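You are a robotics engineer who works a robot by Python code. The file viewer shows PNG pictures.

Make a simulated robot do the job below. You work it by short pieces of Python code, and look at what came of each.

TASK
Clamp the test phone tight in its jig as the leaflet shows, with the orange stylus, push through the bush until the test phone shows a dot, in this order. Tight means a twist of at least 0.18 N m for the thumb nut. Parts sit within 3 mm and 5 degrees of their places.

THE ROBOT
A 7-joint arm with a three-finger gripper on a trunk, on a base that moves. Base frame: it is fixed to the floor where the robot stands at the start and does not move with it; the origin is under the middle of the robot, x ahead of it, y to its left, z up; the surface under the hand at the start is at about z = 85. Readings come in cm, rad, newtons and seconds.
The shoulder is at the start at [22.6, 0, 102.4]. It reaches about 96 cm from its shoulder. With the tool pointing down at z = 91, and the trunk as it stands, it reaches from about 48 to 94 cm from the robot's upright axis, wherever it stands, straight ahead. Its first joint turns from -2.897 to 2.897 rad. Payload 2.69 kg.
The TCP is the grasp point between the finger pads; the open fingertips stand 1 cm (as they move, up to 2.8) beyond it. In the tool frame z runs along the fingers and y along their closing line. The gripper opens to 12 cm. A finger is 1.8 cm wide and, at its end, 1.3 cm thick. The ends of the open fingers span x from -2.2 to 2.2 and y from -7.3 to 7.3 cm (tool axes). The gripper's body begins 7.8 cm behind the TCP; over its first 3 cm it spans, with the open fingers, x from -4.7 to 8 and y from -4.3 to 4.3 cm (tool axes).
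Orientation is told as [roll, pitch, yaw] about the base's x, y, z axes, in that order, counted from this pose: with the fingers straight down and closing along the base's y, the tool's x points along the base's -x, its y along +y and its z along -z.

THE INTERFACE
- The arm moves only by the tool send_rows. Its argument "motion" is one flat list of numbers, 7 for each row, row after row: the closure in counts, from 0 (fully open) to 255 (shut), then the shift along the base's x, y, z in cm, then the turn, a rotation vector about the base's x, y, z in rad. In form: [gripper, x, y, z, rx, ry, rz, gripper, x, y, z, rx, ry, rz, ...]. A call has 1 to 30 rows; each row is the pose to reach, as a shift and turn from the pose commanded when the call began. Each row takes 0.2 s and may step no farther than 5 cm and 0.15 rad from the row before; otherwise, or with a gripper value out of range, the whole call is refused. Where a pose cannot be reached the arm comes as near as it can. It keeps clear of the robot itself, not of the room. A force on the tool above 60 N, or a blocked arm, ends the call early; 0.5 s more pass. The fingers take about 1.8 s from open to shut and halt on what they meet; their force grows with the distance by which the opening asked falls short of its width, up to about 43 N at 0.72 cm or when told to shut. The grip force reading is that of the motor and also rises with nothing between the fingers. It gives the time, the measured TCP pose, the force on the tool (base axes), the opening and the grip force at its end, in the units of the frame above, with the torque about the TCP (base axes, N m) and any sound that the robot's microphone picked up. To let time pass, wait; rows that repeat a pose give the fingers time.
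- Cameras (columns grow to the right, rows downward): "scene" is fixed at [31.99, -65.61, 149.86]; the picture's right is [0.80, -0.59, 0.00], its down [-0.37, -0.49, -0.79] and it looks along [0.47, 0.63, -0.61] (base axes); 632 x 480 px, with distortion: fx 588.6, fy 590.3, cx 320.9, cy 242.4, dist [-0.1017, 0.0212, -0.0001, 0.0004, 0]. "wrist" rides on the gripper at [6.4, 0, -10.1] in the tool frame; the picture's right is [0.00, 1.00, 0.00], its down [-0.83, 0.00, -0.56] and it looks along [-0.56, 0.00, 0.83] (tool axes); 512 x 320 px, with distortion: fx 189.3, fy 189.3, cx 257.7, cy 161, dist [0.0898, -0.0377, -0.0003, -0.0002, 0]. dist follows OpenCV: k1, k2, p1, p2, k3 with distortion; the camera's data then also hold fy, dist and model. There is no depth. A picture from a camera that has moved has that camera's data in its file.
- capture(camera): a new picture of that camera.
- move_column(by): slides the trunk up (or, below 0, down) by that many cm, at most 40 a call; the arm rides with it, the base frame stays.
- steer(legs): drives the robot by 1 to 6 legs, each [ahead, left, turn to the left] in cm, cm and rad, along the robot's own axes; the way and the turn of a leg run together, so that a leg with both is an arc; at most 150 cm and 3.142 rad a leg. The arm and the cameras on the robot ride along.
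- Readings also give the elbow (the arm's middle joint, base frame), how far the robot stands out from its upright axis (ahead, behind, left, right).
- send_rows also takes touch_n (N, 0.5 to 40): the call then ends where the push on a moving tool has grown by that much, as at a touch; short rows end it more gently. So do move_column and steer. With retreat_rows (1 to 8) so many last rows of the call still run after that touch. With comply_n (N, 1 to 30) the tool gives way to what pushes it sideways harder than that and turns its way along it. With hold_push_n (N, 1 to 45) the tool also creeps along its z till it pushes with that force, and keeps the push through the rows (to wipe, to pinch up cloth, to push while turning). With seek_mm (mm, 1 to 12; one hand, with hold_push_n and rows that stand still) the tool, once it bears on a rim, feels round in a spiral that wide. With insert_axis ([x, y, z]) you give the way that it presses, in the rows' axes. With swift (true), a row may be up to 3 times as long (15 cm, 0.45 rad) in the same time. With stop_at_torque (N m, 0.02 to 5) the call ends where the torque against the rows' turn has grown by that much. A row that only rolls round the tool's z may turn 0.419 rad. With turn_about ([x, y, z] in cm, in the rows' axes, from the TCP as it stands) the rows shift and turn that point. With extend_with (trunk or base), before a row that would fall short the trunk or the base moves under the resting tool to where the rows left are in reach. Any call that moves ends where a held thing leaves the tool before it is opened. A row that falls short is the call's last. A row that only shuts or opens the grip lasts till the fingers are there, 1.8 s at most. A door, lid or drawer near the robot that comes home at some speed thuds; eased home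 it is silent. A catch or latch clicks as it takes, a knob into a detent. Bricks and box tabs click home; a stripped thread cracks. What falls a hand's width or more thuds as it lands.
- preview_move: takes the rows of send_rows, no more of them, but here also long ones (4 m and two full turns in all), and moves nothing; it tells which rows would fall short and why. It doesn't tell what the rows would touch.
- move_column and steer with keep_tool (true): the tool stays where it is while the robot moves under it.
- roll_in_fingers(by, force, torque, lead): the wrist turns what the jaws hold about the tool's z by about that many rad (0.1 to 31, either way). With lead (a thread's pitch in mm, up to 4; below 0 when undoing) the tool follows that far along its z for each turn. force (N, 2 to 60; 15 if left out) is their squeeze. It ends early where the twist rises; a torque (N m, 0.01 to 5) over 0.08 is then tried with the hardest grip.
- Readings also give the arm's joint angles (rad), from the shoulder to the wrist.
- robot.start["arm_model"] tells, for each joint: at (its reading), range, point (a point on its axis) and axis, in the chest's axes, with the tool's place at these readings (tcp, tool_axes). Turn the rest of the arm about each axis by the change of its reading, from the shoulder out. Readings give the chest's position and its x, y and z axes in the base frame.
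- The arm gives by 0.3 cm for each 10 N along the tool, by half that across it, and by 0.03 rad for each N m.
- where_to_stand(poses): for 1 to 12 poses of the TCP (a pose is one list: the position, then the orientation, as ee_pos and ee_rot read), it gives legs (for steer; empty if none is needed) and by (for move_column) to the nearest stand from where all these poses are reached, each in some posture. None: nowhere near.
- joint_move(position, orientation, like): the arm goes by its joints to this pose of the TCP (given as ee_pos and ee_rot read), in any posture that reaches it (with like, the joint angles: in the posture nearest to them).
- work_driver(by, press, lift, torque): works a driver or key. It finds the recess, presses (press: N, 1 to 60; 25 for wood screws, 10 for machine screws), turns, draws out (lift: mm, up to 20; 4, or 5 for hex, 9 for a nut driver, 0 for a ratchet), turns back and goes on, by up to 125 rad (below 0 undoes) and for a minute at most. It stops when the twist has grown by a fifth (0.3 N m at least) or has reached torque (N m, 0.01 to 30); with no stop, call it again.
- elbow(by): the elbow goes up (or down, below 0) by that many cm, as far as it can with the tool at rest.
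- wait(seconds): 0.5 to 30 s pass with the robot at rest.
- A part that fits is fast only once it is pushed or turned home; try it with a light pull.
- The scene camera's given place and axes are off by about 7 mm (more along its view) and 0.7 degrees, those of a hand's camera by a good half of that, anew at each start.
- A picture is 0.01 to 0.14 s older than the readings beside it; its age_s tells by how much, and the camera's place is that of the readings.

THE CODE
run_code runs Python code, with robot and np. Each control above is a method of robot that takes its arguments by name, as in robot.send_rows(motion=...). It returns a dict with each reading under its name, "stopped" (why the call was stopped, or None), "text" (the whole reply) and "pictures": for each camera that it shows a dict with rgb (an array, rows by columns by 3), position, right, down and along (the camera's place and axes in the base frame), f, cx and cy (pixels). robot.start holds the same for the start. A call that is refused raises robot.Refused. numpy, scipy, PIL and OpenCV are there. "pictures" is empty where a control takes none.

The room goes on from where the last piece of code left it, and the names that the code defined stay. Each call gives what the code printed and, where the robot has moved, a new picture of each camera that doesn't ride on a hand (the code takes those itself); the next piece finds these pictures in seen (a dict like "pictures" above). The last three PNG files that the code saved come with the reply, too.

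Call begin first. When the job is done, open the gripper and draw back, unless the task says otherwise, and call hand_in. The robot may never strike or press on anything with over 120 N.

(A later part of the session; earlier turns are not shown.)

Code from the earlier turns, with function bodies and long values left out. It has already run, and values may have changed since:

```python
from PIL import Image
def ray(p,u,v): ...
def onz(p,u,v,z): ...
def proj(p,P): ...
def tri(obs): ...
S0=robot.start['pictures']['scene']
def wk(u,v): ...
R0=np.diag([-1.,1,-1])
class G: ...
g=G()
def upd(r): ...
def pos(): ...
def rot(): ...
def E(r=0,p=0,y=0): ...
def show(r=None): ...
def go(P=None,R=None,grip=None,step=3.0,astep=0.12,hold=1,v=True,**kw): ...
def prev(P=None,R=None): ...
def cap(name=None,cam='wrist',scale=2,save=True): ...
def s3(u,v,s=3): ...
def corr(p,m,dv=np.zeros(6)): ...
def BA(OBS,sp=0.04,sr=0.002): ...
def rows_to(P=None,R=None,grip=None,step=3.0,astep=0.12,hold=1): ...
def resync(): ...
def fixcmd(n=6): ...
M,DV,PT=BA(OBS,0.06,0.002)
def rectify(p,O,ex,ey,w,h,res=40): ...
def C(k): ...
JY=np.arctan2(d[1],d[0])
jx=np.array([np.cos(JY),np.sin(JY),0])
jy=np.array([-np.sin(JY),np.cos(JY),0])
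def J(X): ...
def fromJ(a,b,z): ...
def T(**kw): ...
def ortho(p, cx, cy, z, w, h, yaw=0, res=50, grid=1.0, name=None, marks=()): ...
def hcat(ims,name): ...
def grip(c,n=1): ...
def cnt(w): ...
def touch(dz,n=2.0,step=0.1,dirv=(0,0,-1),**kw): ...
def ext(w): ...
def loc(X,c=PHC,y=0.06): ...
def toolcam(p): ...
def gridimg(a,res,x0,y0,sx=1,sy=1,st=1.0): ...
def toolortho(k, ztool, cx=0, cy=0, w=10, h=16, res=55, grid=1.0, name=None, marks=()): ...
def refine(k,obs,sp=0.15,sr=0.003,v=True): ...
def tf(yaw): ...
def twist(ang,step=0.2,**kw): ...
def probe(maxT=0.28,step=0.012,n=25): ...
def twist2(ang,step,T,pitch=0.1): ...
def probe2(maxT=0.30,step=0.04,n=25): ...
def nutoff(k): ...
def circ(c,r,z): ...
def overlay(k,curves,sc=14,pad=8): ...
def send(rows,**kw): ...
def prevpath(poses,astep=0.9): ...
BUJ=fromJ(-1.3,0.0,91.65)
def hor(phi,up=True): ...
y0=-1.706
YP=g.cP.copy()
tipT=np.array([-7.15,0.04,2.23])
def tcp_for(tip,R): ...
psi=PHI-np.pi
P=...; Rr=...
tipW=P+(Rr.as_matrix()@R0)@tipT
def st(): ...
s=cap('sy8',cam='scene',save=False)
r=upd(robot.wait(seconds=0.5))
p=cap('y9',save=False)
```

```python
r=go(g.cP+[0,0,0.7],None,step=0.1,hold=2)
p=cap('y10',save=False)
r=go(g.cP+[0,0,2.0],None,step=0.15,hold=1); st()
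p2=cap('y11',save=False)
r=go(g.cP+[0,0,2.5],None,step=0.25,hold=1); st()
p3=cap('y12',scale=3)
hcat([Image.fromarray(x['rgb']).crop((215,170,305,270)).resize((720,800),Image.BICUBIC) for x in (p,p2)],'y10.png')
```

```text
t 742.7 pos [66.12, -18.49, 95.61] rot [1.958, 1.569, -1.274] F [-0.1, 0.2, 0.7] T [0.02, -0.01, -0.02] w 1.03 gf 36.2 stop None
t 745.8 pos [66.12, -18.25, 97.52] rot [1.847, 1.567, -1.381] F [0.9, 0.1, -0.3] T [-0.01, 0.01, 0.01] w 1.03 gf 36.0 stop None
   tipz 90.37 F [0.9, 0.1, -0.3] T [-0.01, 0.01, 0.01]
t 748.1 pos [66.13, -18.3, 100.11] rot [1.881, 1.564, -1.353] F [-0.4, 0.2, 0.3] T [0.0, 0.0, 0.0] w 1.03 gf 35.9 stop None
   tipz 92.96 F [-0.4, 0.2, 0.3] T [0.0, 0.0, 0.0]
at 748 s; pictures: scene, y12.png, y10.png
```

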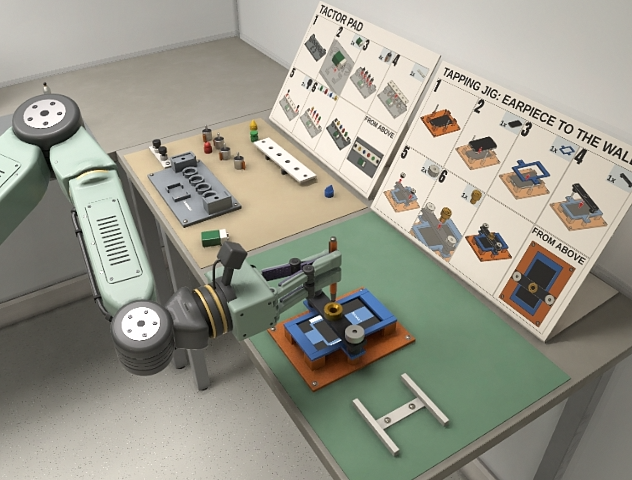

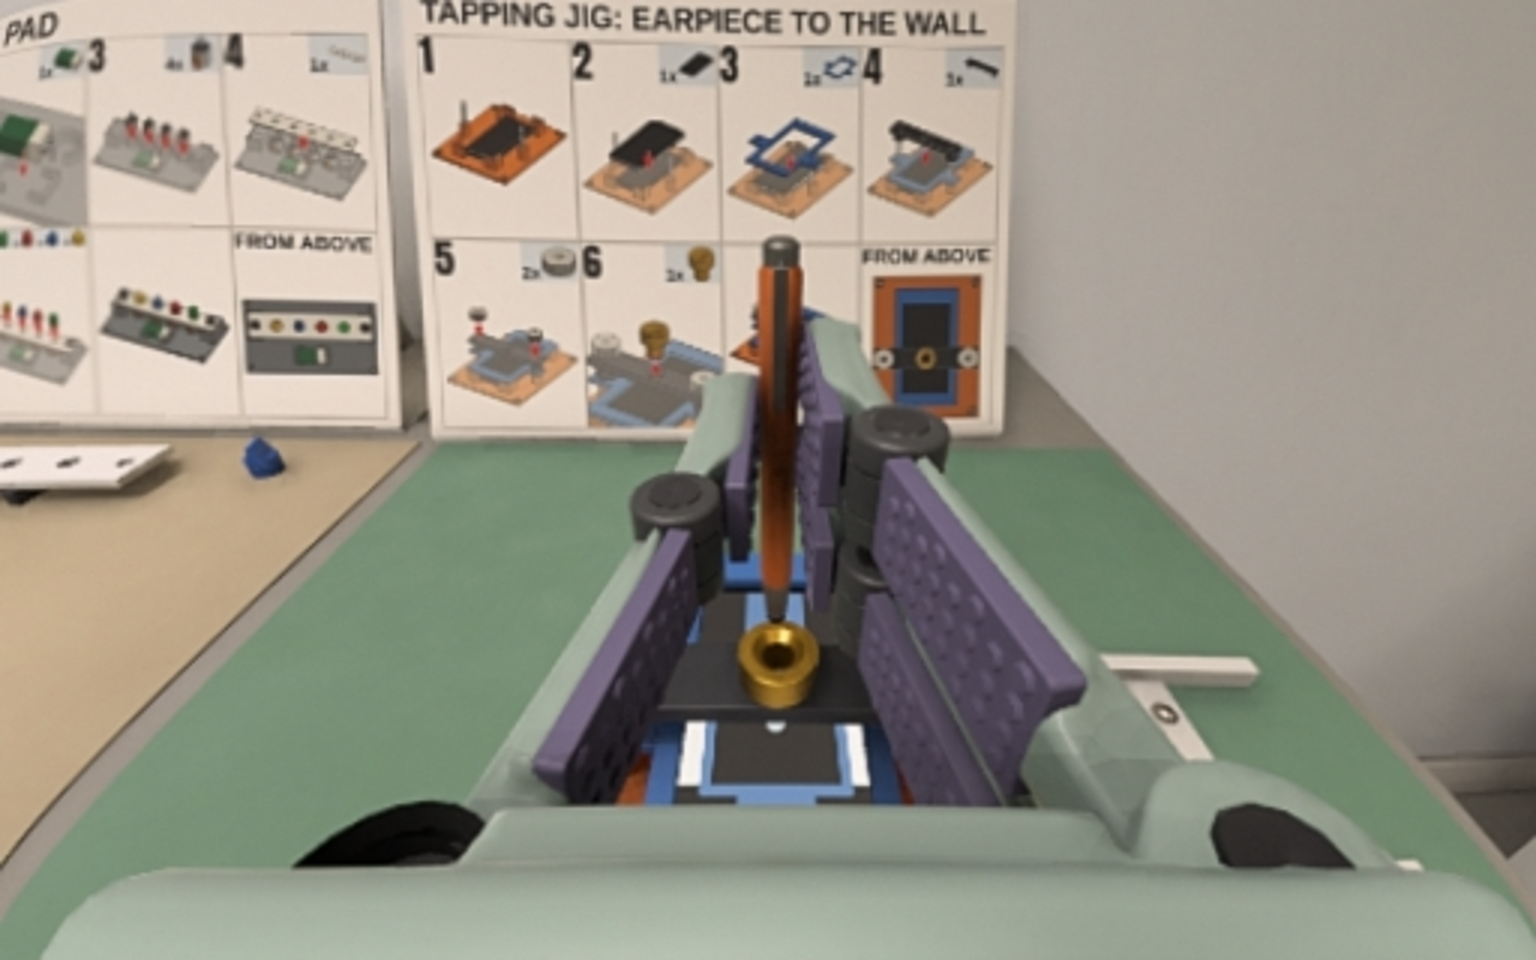

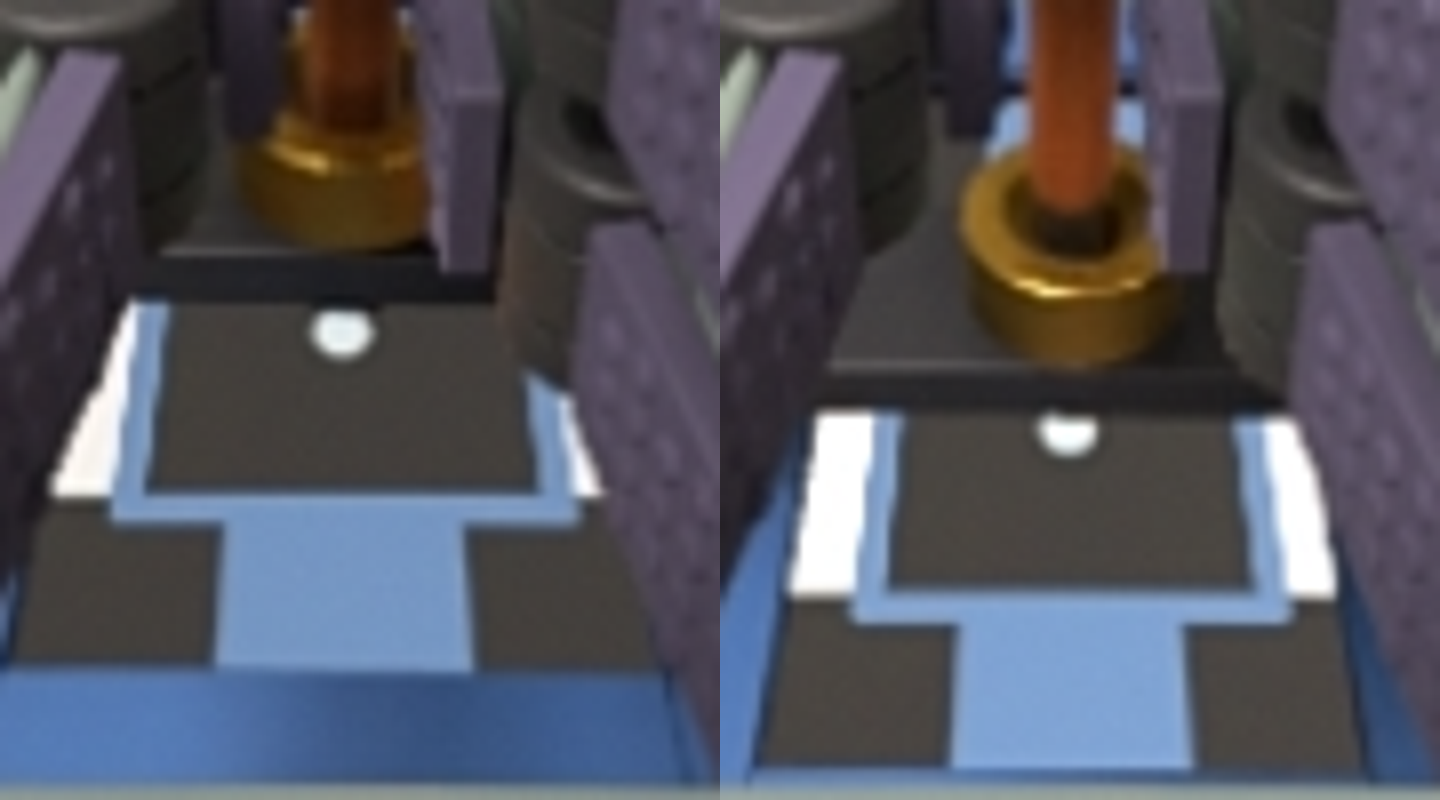

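```python
go(g.cP+[0,0,3],None,step=1,hold=0,v=False)
for P_,R_ in [([72,-15,103],E(y=(y0+psi)/2,p=0.7)),([76,-12,101],E(y=y0)),([82,-10,94],E(y=y0)),([YP[0]-0.1,YP[1],88.8],E(y=y0))]:
    r=go(P_,R_,hold=1,step=1.5,astep=0.07)
r=touch(1.2,2.5,0.06); print(g.cP)
go(g.cP+[0,0,0.08],None,hold=0,v=False)
grip(cnt(1.5),2); go(g.cP+[0,0,0.1],None,hold=0,v=False); grip(cnt(2.4),2)
go(g.cP+[0,0,1.5],None,step=0.3,hold=1)
go([81,-10,96],None,step=1.5,hold=2)
cap('z1',scale=3)
```

```text
t 753.0 pos [72.03, -14.82, 103.04] rot [0.004, 0.704, -2.469] F [0.1, -0.5, -0.7] T [0.03, -0.01, -0.02] w 1.03 gf 36.0 stop None
t 756.5 pos [75.76, -11.91, 101.07] rot [-0.002, 0.002, -1.704] F [-0.5, 0.3, 0.3] T [0.0, -0.03, -0.02] w 1.03 gf 35.8 stop None
t 758.2 pos [82.0, -9.89, 94.07] rot [-0.002, 0.002, -1.706] F [-0.5, 0.1, -0.1] T [-0.01, -0.03, 0.0] w 1.03 gf 35.8 stop None
t 759.6 pos [83.07, -9.87, 88.7] rot [0.0, 0.003, -1.706] F [0.0, -0.3, -0.4] T [0.0, -0.04, 0.01] w 1.03 gf 35.5 stop None
t 763.5 pos [82.91, -9.95, 88.03] rot [0.0, 0.002, -1.706] F [0.8, -0.2, 1.8] T [-0.05, 0.04, 0.01] w 1.03 gf 36.4 stop stopped in row 17: the force on the tool changed by as much as was asked; the commanded pose now lies on the row's line, as far along as the tool got
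[ 82.948 -10.006  88.03 ]
t 767.4 pos [82.88, -9.95, 89.5] rot [0.0, 0.002, -1.706] F [0.9, 0.2, -0.6] T [0.0, -0.03, 0.0] w 2.34 gf 0.2 stop None
t 768.9 pos [81.01, -9.96, 95.94] rot [0.0, 0.002, -1.706] F [-0.6, 0.5, -0.2] T [0.01, 0.0, -0.02] w 2.34 gf 0.2 stop None
at 769 s; pictures: scene, z1.png
```

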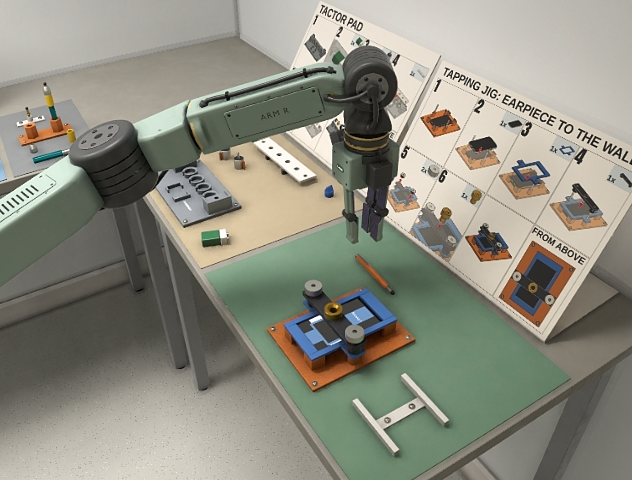

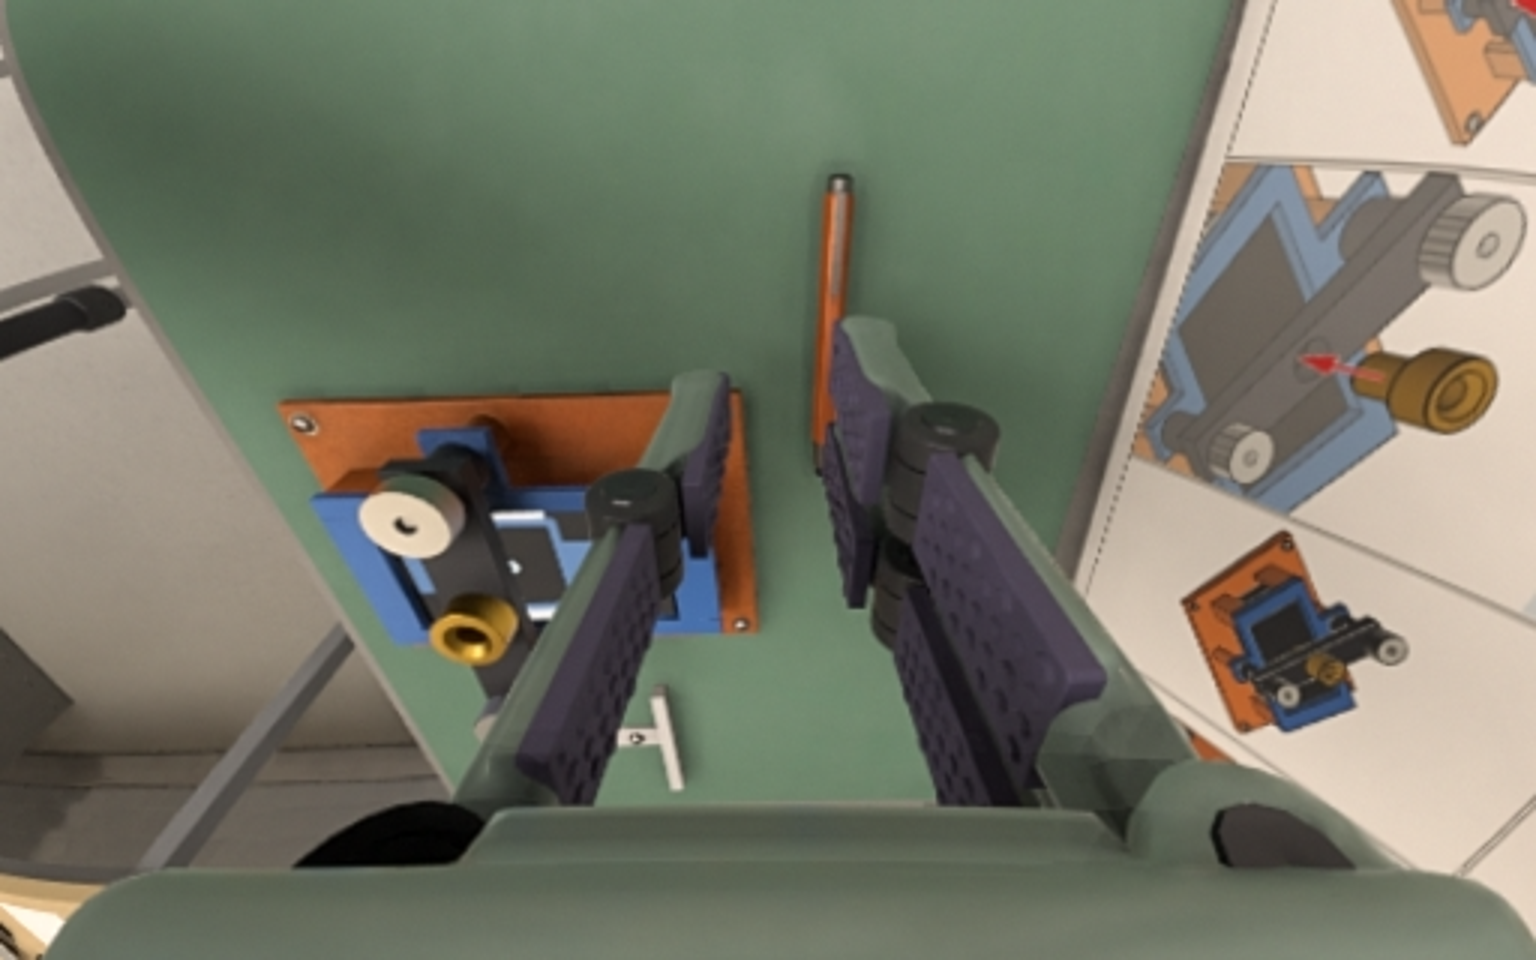

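```python
go([74,-13,101],E(y=-0.9),hold=0,grip=0,v=False)
go([66,-18.3,100],E(y=JY),hold=2); cap('z2',scale=3)
go([63,-18.2,100],E(p=-0.95,y=JY),hold=0,v=False)
go([63,-18.2,95.0],E(p=-0.95,y=JY),hold=2,step=1)
p=cap('z3',save=False)
Image.fromarray(p['rgb']).crop((150,30,370,160)).rotate(180).resize((1540,910),Image.BICUBIC).save('z3.png')
go([61,-17,102],None,hold=0,step=1.5,v=False)
go([54,5,107],E(),hold=2)
r=upd(robot.wait(seconds=2))
s=cap('z4',cam='scene',save=False)
hcat([Image.fromarray(S0['rgb']),Image.fromarray(s['rgb'])],'z4.png')
```

```text
t 772.6 pos [65.88, -17.92, 99.84] rot [0.0, 0.003, -0.089] F [-0.8, -0.5, -0.5] T [-0.02, 0.01, -0.01] w 12.0 gf 0.1 stop None
t 776.3 pos [62.82, -18.13, 94.9] rot [0.006, -0.949, -0.095] F [-0.6, 0.4, -0.1] T [0.0, 0.03, 0.04] w 12.0 gf 0.1 stop None
t 779.9 pos [53.82, 5.05, 106.99] rot [0.0, -0.002, 0.002] F [0.5, 0.2, 1.2] T [0.02, -0.01, 0.03] w 12.0 gf 0.0 stop None
at 782 s; pictures: scene, z2.png, z3.png, z4.png
```

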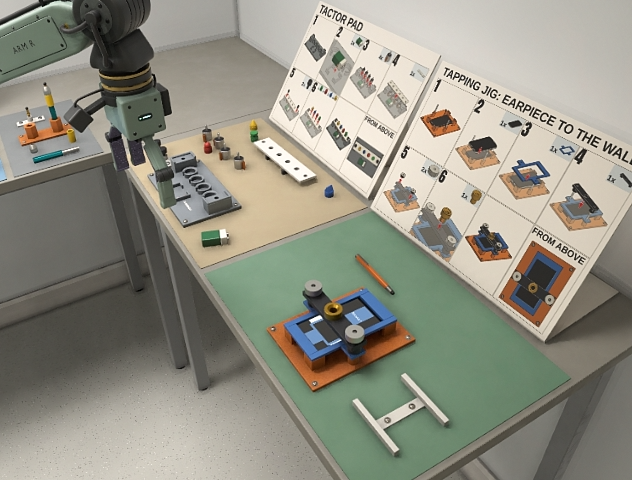

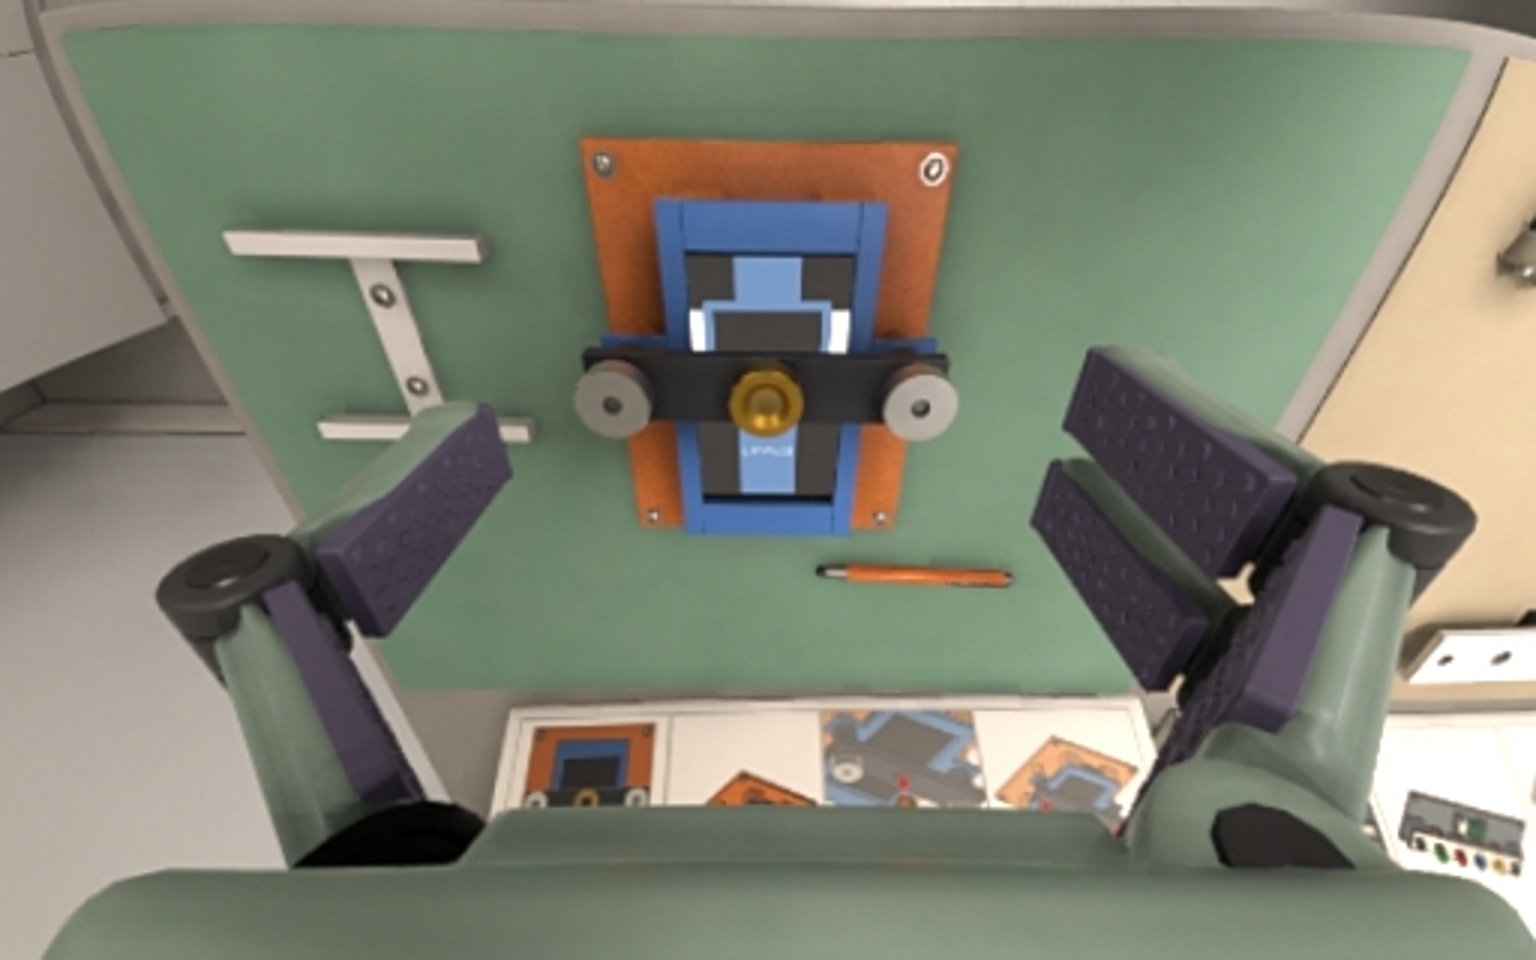

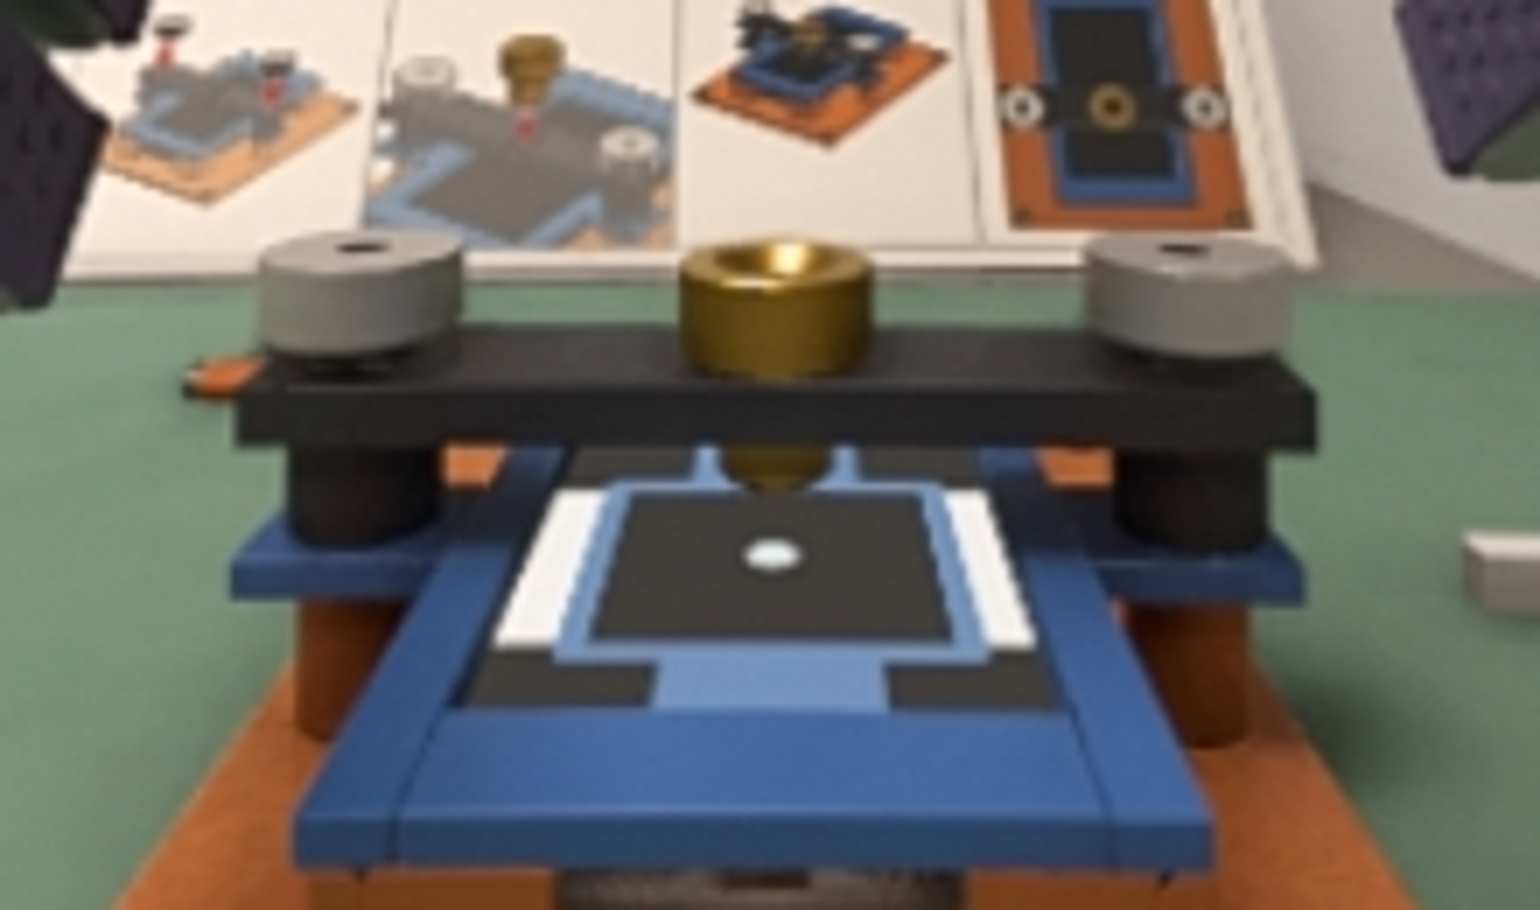

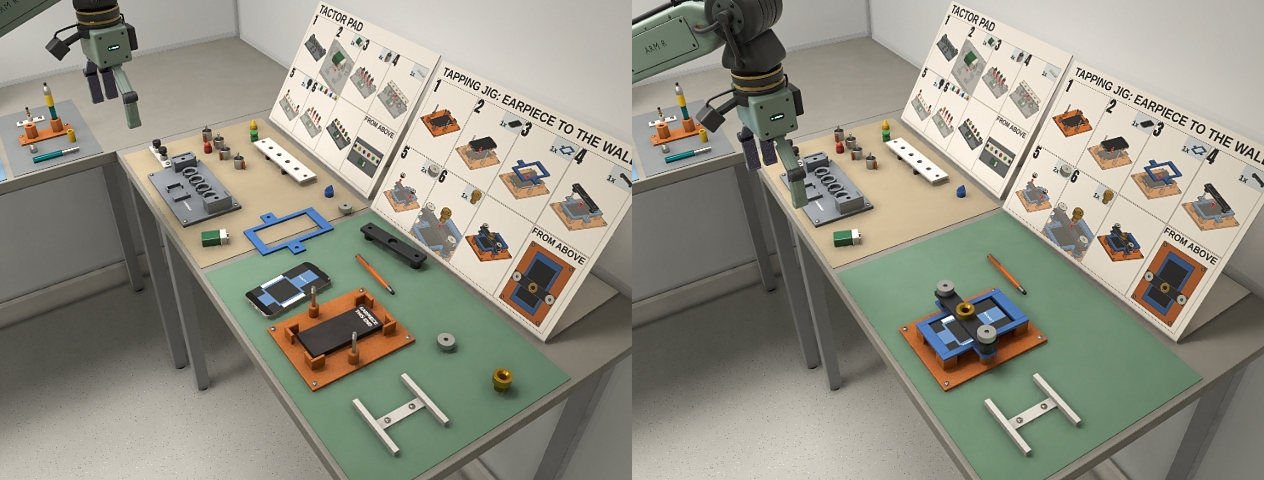

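```python
r=upd(robot.wait(seconds=0.5)); show()
s=cap('z5',cam='scene',scale=2)
p=cap('z6',scale=3)
```

```text
t 782.4 pos [53.85, 5.04, 106.96] rot [0.002, -0.002, 0.002] F [-0.2, 0.9, 0.3] T [-0.02, -0.01, -0.03] w 12.0 gf 0.0 stop None
at 782 s; pictures: scene, z5.png, z6.png
```

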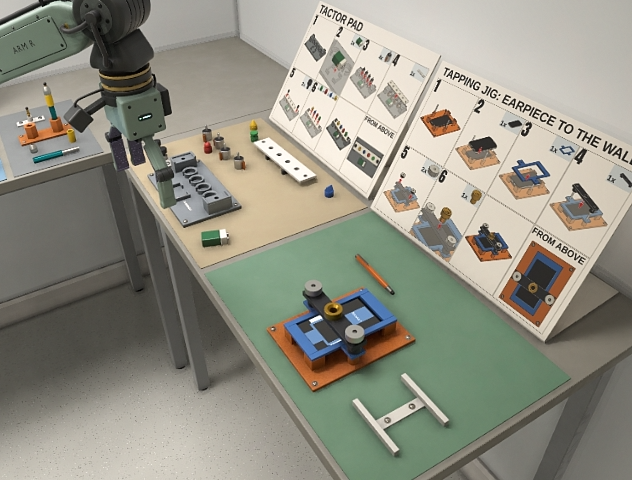

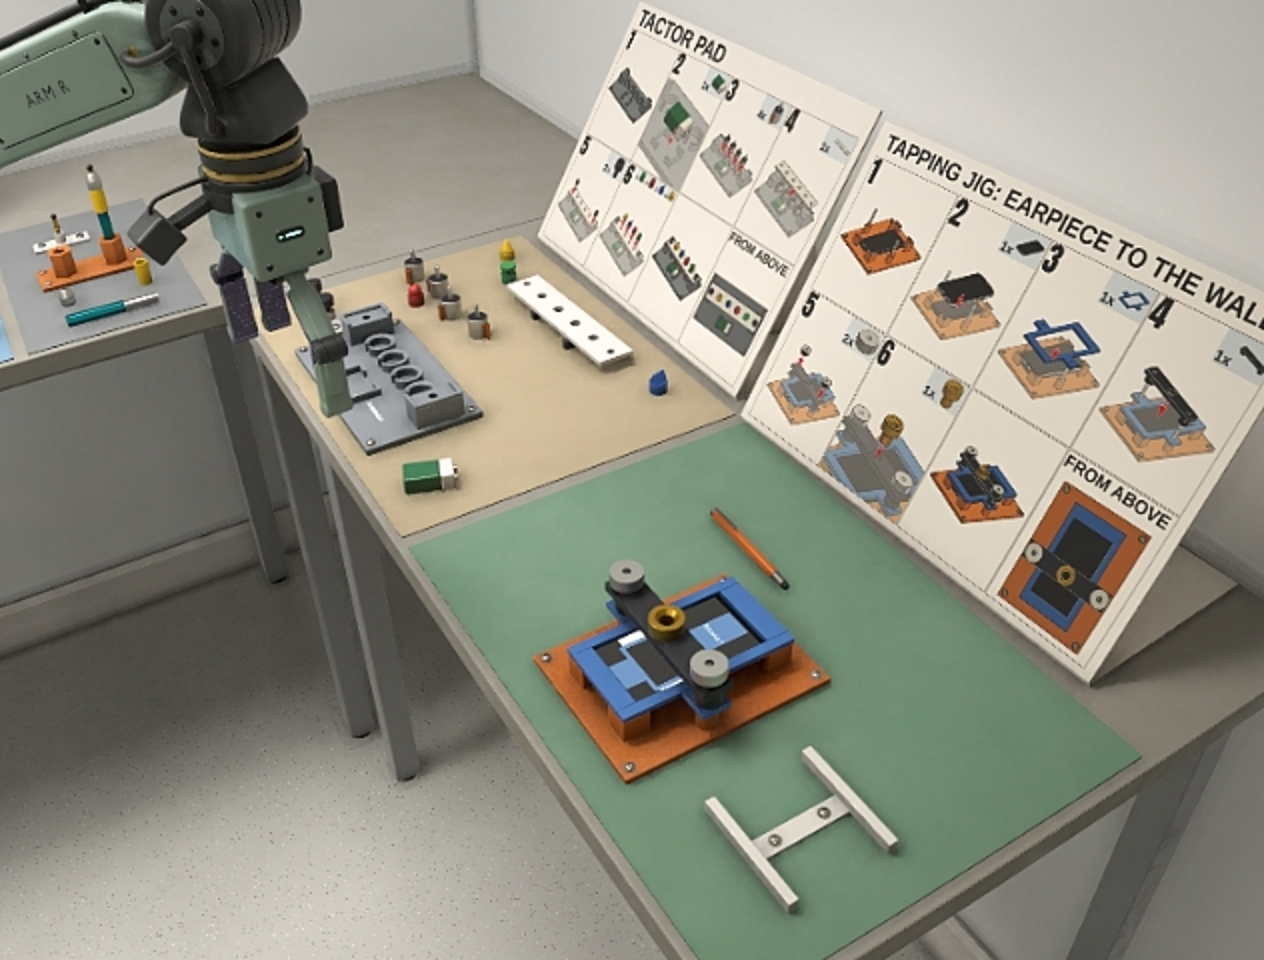

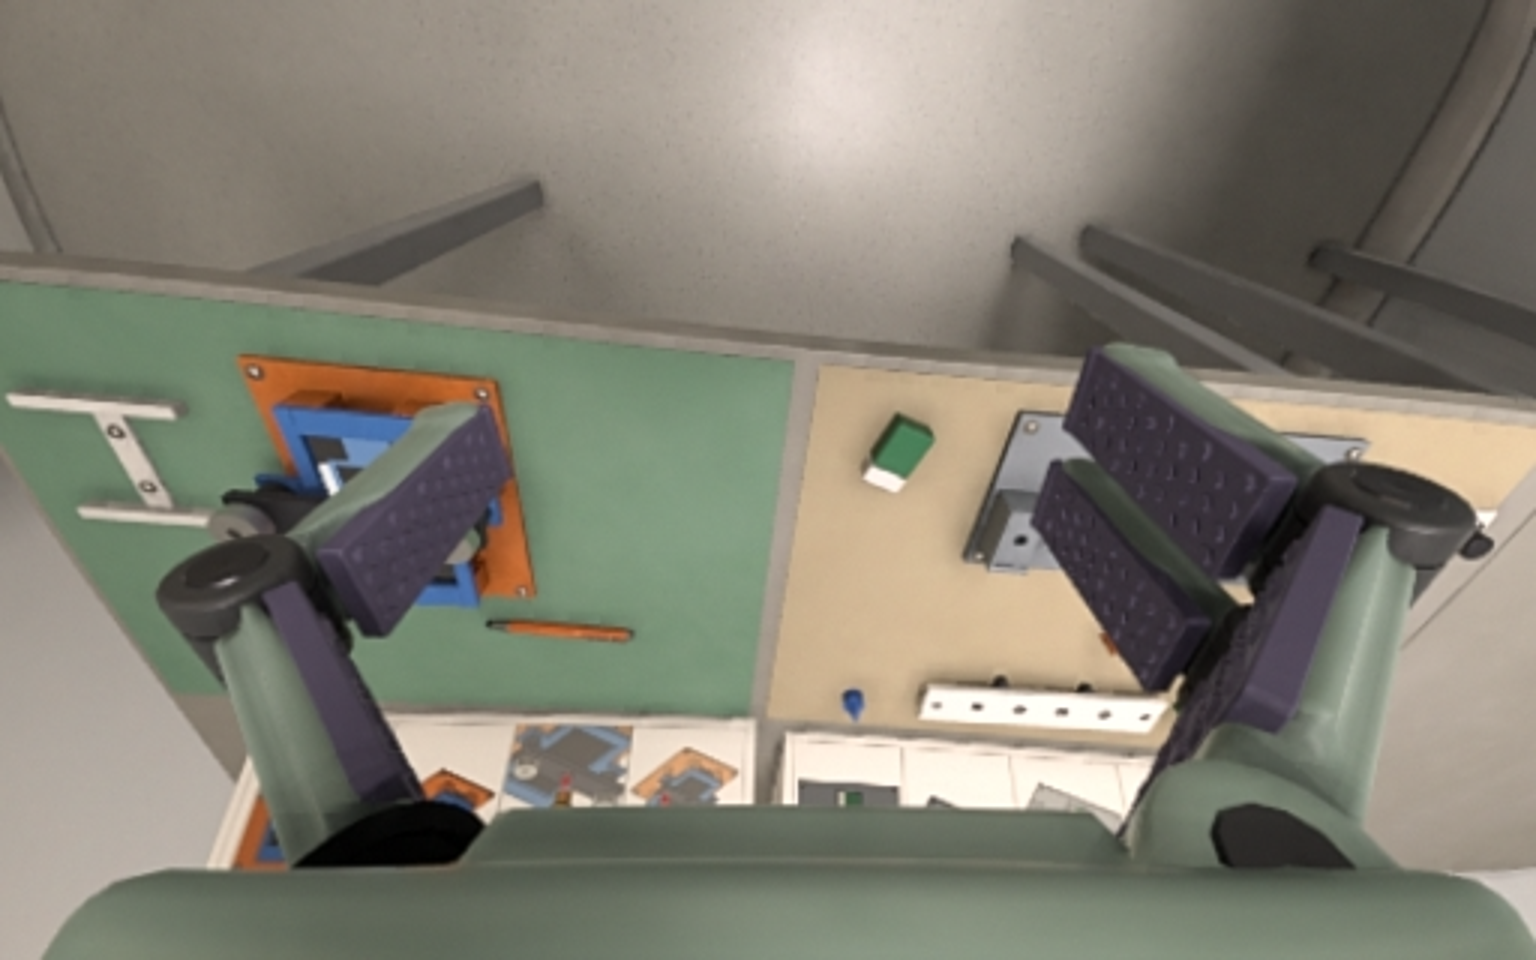

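Request:
hand_in()

```text
Handed in.
```

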